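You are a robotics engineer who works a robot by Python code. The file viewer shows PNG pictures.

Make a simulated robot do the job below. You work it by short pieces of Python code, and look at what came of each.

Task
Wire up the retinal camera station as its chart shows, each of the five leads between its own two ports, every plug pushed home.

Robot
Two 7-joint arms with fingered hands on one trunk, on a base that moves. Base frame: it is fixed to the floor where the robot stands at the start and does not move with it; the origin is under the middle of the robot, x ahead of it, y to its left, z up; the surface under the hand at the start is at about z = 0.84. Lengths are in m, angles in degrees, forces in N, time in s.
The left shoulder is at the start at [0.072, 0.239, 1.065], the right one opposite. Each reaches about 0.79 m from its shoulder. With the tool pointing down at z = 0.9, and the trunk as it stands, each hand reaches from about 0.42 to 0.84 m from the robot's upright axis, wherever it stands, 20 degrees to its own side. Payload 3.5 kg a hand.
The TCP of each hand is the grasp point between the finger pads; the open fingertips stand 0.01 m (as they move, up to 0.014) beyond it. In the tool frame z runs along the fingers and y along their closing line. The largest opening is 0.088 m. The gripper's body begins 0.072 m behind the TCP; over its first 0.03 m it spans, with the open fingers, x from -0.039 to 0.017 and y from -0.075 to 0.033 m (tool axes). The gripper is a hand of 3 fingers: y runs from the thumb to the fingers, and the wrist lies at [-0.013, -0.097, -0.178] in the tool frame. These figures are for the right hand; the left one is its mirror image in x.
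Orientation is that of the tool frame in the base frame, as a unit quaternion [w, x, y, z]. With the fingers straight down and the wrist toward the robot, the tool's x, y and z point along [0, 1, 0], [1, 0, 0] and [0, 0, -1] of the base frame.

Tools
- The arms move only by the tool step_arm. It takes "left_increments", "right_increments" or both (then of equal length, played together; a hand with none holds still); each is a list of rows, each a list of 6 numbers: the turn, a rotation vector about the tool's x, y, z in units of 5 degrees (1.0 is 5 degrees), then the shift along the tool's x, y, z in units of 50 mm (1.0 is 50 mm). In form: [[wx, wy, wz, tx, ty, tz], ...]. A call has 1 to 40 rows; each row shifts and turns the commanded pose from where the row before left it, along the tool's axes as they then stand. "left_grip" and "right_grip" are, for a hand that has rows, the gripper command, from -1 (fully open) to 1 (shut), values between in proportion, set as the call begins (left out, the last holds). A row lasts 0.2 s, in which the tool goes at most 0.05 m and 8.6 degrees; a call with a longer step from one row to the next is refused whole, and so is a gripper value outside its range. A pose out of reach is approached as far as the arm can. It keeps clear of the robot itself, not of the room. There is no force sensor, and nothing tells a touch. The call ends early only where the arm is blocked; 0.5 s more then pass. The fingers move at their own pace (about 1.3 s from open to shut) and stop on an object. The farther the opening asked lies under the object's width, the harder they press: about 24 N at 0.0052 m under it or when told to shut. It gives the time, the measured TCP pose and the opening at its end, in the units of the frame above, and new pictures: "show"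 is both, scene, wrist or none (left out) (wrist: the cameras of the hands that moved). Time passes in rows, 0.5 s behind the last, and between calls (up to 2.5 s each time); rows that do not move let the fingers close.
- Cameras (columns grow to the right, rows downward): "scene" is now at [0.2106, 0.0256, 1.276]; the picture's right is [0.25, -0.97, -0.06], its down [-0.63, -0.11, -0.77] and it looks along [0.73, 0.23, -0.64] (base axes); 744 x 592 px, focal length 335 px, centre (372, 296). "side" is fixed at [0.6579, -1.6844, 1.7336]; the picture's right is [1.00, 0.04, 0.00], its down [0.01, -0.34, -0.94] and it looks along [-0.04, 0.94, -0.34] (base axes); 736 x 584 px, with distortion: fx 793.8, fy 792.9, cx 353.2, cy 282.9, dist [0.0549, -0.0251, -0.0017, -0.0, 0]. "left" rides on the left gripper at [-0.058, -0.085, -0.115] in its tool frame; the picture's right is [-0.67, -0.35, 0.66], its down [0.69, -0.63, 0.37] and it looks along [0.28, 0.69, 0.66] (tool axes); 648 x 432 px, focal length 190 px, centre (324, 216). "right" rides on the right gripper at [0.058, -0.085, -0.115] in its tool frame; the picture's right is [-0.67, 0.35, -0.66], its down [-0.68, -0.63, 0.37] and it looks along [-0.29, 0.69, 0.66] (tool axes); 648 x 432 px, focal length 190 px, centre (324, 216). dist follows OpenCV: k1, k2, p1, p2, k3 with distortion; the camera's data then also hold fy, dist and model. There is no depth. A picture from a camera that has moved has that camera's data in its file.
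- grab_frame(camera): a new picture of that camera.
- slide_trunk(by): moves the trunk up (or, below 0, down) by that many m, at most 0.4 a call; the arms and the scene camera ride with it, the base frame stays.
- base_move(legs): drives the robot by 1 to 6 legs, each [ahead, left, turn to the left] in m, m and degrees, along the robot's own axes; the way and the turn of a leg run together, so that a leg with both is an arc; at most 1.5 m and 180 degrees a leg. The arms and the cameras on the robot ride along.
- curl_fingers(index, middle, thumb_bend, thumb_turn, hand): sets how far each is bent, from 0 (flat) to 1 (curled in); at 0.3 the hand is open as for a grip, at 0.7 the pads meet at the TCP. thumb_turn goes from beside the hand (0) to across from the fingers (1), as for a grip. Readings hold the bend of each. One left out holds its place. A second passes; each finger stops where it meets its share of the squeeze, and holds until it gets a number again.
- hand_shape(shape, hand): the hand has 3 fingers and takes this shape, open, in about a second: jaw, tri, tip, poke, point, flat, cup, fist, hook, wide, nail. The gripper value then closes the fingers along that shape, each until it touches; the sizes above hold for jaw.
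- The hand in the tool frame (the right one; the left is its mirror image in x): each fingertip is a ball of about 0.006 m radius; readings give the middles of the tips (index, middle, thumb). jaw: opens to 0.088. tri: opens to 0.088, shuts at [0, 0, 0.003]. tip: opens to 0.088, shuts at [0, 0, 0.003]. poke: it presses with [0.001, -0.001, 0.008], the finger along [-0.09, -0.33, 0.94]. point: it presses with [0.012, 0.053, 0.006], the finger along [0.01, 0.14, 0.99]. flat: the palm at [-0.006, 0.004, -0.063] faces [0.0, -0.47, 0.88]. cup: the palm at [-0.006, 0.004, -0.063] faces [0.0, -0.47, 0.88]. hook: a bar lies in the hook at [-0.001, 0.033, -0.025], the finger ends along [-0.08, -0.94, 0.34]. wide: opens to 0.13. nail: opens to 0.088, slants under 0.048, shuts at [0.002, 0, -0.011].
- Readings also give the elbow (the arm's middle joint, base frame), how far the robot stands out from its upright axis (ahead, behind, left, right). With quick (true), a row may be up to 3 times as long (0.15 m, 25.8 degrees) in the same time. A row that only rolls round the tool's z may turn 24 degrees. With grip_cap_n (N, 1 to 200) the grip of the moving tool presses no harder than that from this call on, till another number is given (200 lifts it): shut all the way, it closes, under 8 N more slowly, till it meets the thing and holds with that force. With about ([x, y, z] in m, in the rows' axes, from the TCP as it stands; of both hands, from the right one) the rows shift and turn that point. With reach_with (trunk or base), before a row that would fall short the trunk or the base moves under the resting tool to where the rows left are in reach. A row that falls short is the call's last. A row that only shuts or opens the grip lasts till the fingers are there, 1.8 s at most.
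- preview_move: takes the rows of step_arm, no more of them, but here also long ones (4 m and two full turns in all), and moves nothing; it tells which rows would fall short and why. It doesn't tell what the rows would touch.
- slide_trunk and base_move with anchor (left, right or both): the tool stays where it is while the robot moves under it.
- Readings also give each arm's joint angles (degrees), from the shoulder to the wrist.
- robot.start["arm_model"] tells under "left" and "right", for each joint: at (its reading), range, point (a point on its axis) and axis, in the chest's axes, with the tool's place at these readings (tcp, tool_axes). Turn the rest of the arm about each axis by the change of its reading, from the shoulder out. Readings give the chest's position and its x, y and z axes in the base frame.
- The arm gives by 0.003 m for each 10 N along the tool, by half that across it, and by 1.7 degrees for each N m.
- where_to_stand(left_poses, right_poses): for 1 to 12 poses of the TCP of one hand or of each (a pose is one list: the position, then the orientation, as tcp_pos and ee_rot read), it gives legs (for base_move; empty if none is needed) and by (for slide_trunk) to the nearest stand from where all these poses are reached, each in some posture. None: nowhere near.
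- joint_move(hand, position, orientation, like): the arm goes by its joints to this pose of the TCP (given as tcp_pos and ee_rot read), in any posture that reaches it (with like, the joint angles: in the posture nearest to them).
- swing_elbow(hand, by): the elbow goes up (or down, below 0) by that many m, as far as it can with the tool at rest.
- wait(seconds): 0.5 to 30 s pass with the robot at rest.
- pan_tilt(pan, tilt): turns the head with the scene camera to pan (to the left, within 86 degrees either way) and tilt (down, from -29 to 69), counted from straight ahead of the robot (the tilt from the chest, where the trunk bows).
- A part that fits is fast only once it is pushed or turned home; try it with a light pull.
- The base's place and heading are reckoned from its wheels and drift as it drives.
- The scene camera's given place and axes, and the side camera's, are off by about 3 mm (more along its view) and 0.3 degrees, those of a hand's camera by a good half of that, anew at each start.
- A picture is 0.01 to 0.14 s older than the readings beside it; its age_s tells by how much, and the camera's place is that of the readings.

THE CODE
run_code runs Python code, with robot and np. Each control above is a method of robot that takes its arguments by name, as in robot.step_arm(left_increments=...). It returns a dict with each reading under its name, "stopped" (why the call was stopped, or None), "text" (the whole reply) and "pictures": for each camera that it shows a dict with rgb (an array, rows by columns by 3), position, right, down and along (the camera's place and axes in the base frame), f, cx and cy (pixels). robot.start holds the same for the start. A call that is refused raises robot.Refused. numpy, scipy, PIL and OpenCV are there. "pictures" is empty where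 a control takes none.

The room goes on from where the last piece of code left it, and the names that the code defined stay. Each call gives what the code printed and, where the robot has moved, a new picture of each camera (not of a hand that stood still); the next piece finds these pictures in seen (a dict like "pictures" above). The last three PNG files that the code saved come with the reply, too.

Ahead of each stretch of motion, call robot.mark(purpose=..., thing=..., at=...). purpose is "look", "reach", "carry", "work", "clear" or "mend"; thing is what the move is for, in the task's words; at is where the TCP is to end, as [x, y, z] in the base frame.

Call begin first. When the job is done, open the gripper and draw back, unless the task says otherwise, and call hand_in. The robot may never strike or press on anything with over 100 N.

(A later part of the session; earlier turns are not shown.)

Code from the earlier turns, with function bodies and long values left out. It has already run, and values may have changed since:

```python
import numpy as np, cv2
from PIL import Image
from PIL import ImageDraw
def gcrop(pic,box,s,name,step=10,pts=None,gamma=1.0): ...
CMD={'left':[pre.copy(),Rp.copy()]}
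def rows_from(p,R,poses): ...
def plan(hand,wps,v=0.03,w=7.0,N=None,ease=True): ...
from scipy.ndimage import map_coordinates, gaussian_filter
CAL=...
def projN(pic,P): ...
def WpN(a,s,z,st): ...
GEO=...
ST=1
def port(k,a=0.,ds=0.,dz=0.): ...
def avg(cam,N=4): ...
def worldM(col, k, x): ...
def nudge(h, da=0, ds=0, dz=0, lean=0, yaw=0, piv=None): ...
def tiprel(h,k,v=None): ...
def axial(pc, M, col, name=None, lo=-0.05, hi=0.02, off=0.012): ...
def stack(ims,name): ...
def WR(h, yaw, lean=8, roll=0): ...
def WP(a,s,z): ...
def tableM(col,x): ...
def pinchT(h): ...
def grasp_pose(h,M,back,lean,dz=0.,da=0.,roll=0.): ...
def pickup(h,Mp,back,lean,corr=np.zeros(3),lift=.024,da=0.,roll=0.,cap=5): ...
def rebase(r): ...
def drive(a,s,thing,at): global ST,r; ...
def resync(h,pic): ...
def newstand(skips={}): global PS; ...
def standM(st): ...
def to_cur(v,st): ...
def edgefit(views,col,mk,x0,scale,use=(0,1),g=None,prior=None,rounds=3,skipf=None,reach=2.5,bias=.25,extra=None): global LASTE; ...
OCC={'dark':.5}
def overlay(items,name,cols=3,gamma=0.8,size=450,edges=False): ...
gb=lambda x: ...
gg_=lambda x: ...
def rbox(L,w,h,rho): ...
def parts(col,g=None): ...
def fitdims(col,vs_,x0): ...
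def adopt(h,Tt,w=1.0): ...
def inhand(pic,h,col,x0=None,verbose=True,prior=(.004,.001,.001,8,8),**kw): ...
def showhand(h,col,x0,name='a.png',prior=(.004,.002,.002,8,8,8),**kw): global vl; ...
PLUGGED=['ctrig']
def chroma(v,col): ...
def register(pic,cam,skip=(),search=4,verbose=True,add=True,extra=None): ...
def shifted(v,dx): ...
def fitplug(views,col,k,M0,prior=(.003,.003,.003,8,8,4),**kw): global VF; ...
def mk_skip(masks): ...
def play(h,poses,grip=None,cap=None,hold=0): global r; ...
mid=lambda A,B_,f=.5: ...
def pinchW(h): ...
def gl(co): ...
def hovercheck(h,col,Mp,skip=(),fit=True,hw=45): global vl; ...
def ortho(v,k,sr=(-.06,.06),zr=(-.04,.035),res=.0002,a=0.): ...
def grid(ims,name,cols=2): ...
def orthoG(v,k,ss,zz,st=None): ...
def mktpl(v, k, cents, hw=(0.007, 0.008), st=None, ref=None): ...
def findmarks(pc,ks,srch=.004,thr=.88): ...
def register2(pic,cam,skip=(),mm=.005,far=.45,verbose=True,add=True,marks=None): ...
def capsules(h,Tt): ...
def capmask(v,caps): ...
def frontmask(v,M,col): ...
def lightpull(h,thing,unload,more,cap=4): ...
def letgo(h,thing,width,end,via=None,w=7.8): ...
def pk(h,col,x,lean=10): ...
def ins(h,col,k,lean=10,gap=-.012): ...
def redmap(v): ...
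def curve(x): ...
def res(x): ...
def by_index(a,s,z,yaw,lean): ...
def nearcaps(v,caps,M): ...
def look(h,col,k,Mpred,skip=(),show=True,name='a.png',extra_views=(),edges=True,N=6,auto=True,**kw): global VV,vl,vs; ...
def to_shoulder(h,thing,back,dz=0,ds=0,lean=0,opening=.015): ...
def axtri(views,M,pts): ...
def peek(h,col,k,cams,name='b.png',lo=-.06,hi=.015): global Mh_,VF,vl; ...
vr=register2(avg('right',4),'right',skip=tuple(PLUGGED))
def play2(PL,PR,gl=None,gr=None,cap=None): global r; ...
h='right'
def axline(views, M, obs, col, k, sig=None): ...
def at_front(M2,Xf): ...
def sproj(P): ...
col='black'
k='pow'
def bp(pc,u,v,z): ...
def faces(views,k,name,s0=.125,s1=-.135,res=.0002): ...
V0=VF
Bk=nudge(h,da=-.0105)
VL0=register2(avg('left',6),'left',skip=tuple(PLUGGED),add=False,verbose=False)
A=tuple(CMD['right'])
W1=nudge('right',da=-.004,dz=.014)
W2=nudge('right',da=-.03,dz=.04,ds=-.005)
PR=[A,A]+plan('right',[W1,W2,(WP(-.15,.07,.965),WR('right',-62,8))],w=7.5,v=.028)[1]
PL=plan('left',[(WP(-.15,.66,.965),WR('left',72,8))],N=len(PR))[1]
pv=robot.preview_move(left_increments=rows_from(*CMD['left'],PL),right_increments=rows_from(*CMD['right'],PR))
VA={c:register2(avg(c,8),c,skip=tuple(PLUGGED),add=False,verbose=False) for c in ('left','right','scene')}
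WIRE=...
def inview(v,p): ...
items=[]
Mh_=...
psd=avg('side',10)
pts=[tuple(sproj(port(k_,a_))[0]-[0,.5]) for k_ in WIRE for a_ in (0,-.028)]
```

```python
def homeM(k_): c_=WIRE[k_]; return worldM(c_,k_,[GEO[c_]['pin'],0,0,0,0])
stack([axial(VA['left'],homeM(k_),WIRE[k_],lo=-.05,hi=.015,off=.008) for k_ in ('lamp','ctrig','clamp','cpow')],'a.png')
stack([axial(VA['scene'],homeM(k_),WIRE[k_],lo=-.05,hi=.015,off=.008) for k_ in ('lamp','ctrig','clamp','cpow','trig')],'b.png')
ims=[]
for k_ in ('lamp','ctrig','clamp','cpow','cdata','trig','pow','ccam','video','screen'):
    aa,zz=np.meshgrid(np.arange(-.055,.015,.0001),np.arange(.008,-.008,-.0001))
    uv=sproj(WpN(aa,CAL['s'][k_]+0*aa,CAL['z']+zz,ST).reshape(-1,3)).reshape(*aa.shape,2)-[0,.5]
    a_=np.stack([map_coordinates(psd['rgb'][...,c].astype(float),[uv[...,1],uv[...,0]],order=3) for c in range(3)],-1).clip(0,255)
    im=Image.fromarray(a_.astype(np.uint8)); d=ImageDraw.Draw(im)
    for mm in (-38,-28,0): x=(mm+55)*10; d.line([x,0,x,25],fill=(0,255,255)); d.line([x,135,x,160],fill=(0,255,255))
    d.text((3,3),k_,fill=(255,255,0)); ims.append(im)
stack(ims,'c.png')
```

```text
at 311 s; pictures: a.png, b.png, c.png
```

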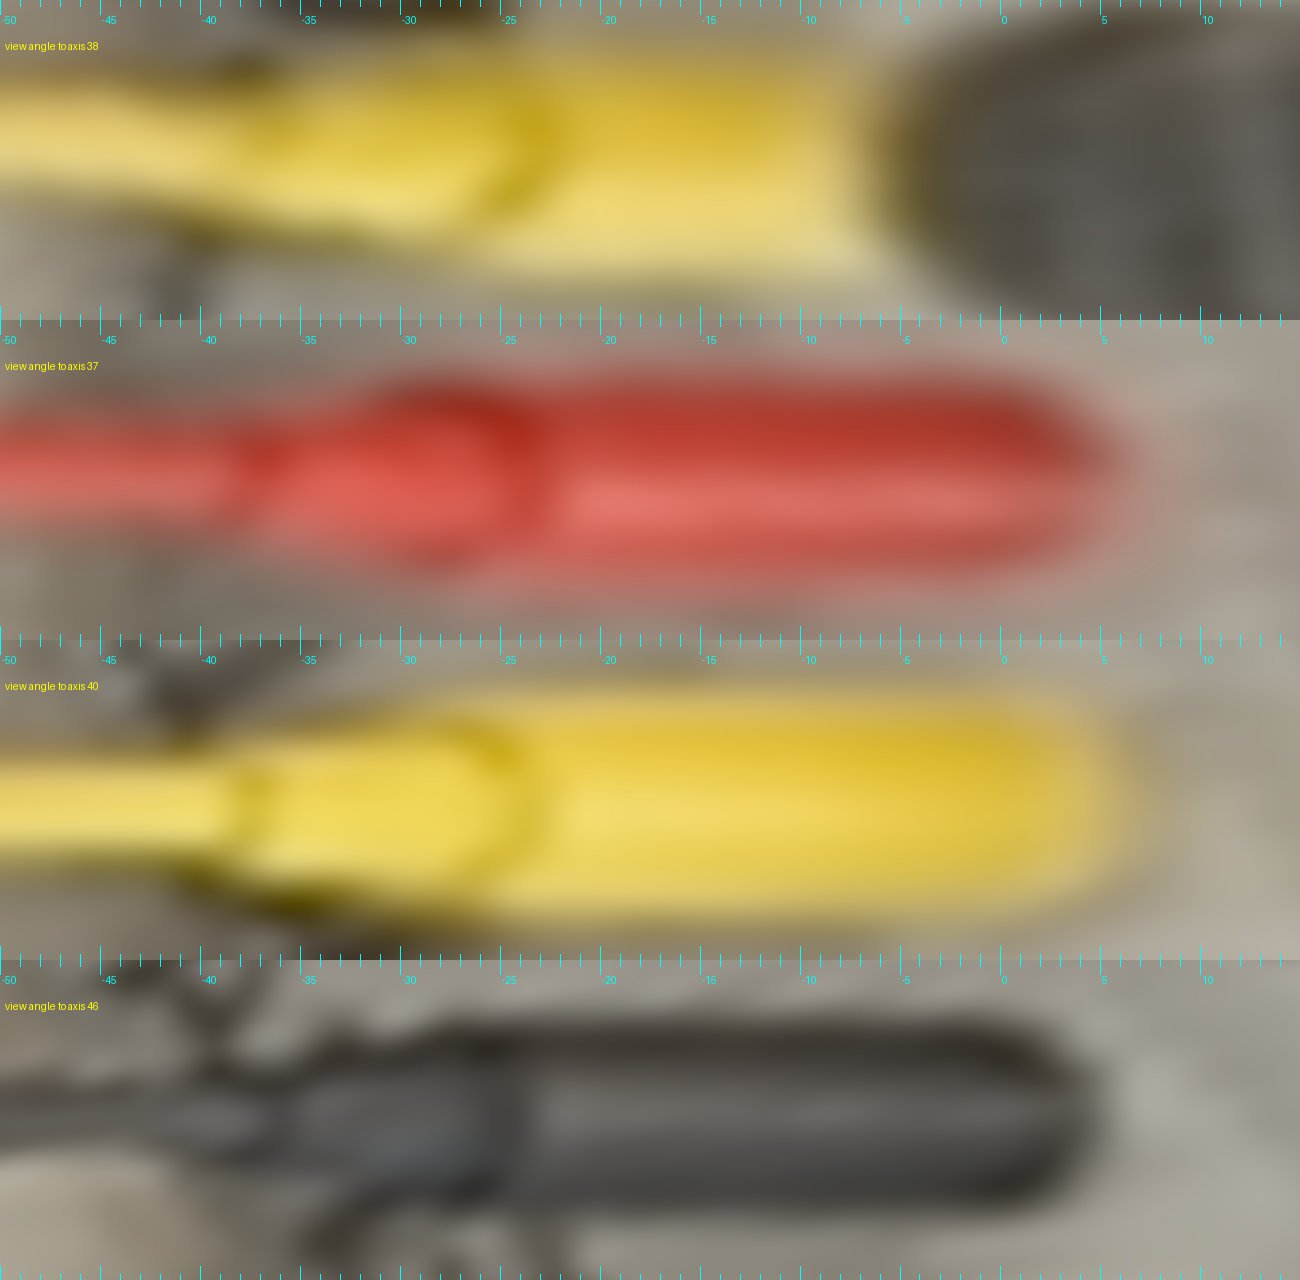

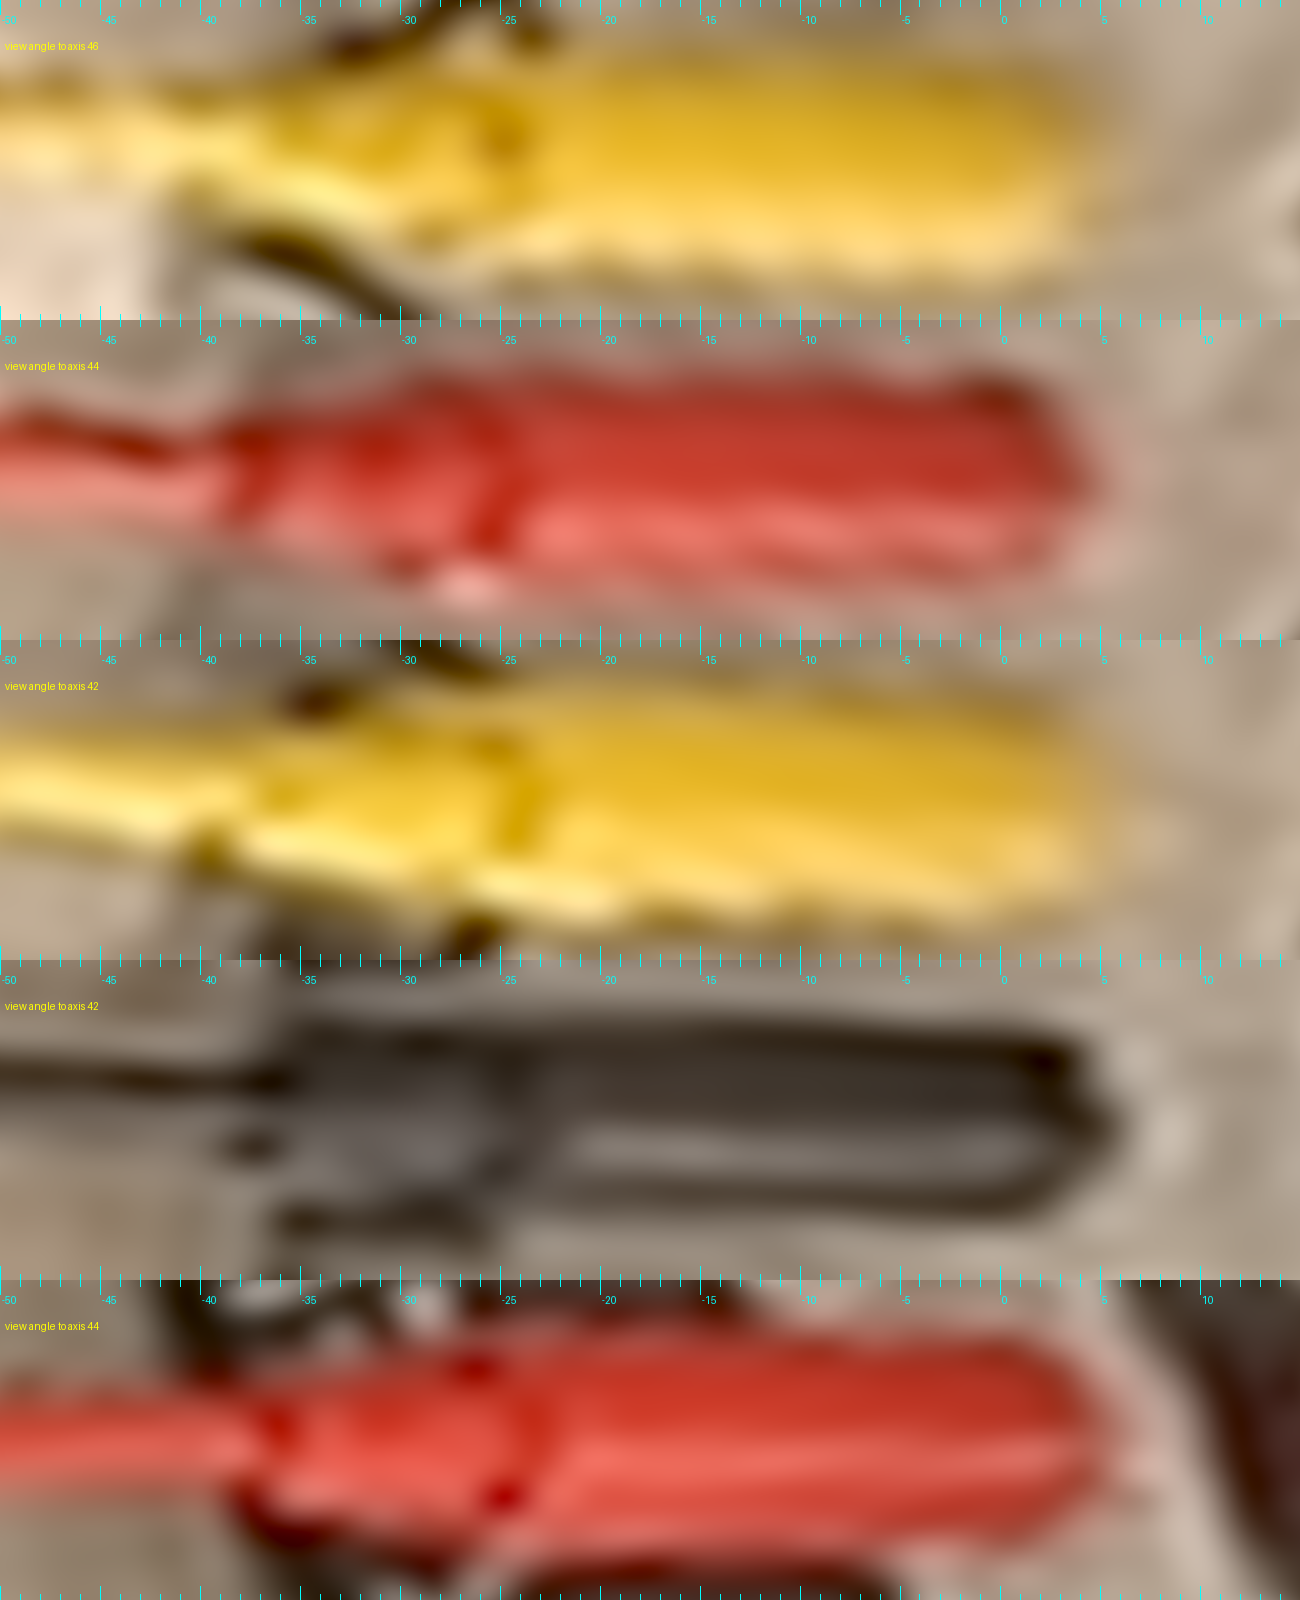

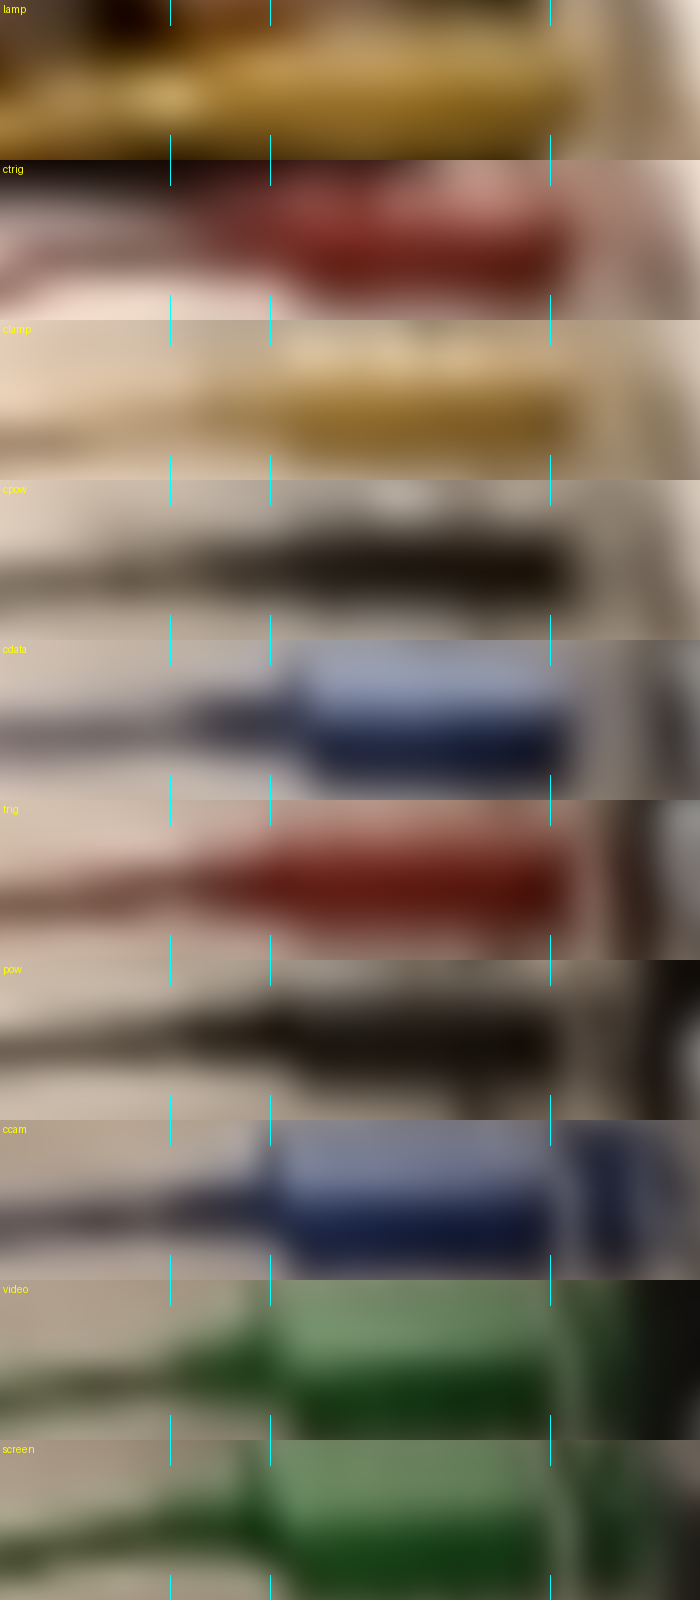

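```python
vR=register2(avg('right',10),'right',skip=tuple(PLUGGED),add=False)
OCC['dark']=.1
for k_ in ('video','screen'):
    fitplug([vR],'green',k_,worldM('green',k_,[.009,0,0,0,0,0]),prior=(.002,.0003,.0003,1,1,1),rounds=4,reach=2)
fitplug([vR],'blue','cdata',worldM('blue','cdata',[.01,0,0,0,0,0]),prior=(.002,.0003,.0003,1,1,1),rounds=4,reach=2)
overlay([(vR,homeM(k_),WIRE[k_],22,[port(k_,0,ds_,dz_) for ds_ in (-.0143,.0143) for dz_ in (-.0085,.0085)]) for k_ in ('cdata','video','screen')]+[(vr,homeM(k_),WIRE[k_],22,[port(k_,0,ds_,dz_) for ds_ in (-.0143,.0143) for dz_ in (-.0085,.0085)]) for k_ in ('ccam','video','screen')],'a.png',cols=3,size=530,gamma=.65)
```

```text
right before {} ['screen[-21, 23] ncc 0.93 d [-0.2, -1.0]', 'screen[19, 21] ncc 0.90 d [0.0, -0.9]', 'screen[31, -29] ncc 0.91 d [-0.1, -0.7]', 'video[-18, 21] ncc 0.94 d [-0.0, -0.9]', 'video[6, 21] ncc 0.95 d [-0.0, -0.8]', 'trig[19, 20] ncc 0.92 d [0.1, -0.8]', 'trig[-19, 20] ncc 0.92 d [0.1, -0.7]', 'pow[18, 20] ncc 0.92 d [-0.1, -0.6]', 'pow[23, -29] ncc 0.91 d [0.1, -0.7]', 'pow[-23, -29] ncc 0.93 d [0.1, -0.7]', 'pow[-29, -29] ncc 0.94 d [0.3, -0.6]'] after [[0.1, -0.0], [0.0, 0.1], [-0.1, -0.0], [0.1, 0.0], [-0.0, -0.0], [0.1, -0.0], [0.0, 0.0], [-0.1, -0.1], [0.0, -0.0], [-0.0, 0.0], [-0.0, 0.1]] dx [ 0.4 -0.1 -0.4  0.2  0.4 -0.4]
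   edges [44] med 0.1 bias [0.29] cam chi [0.2]
   tip mm [ 7.5  0.1 -0.1] yaw,pitch,roll [-1.   0.9 -0.4] sd [0.5 0.3 0.3] [0.7 0.7 0.9]
   edges [48] med 0.16 bias [0.21] cam chi [0.1]
   tip mm [ 7.6 -0.  -0. ] yaw,pitch,roll [-0.9  1.  -0.6] sd [0.4 0.3 0.2] [0.8 0.6 0.9]
   edges [64] med 0.1 bias [0.06] cam chi [0.1]
   tip mm [9.6 0.  0. ] yaw,pitch,roll [ 0.2 -0.4 -0.1] sd [0.5 0.3 0.2] [0.8 0.6 0.9]
at 311 s; pictures: a.png
```

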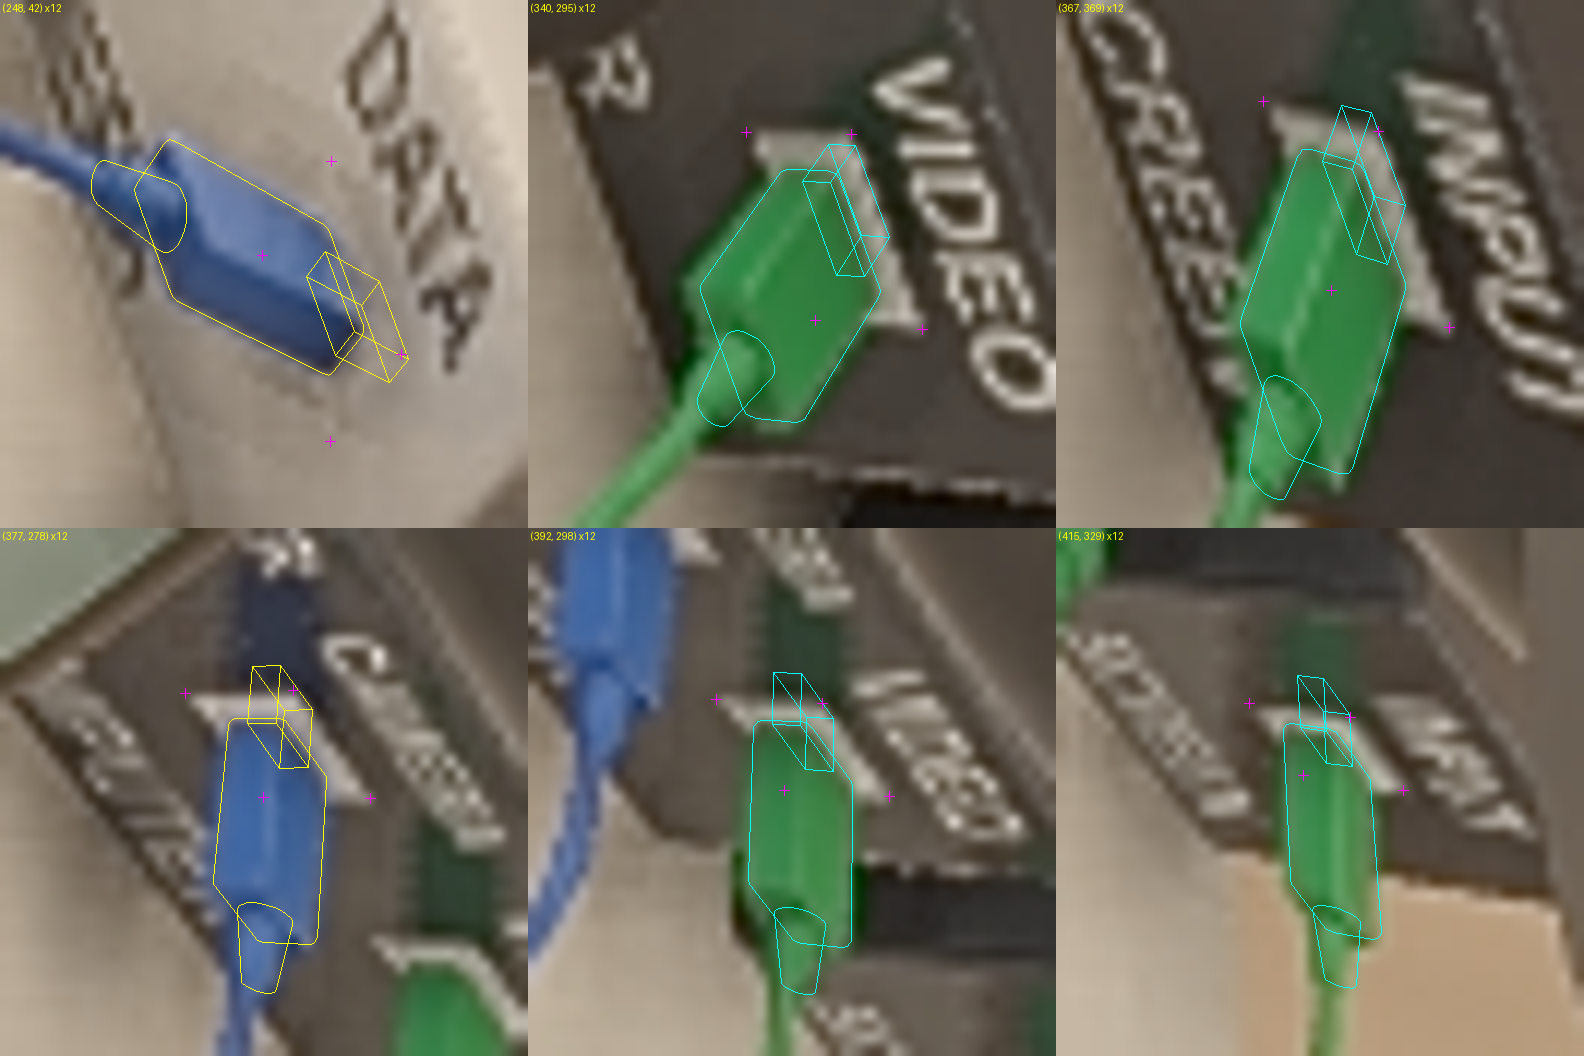

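Request:
hand_in()

```text
Handed in.
```

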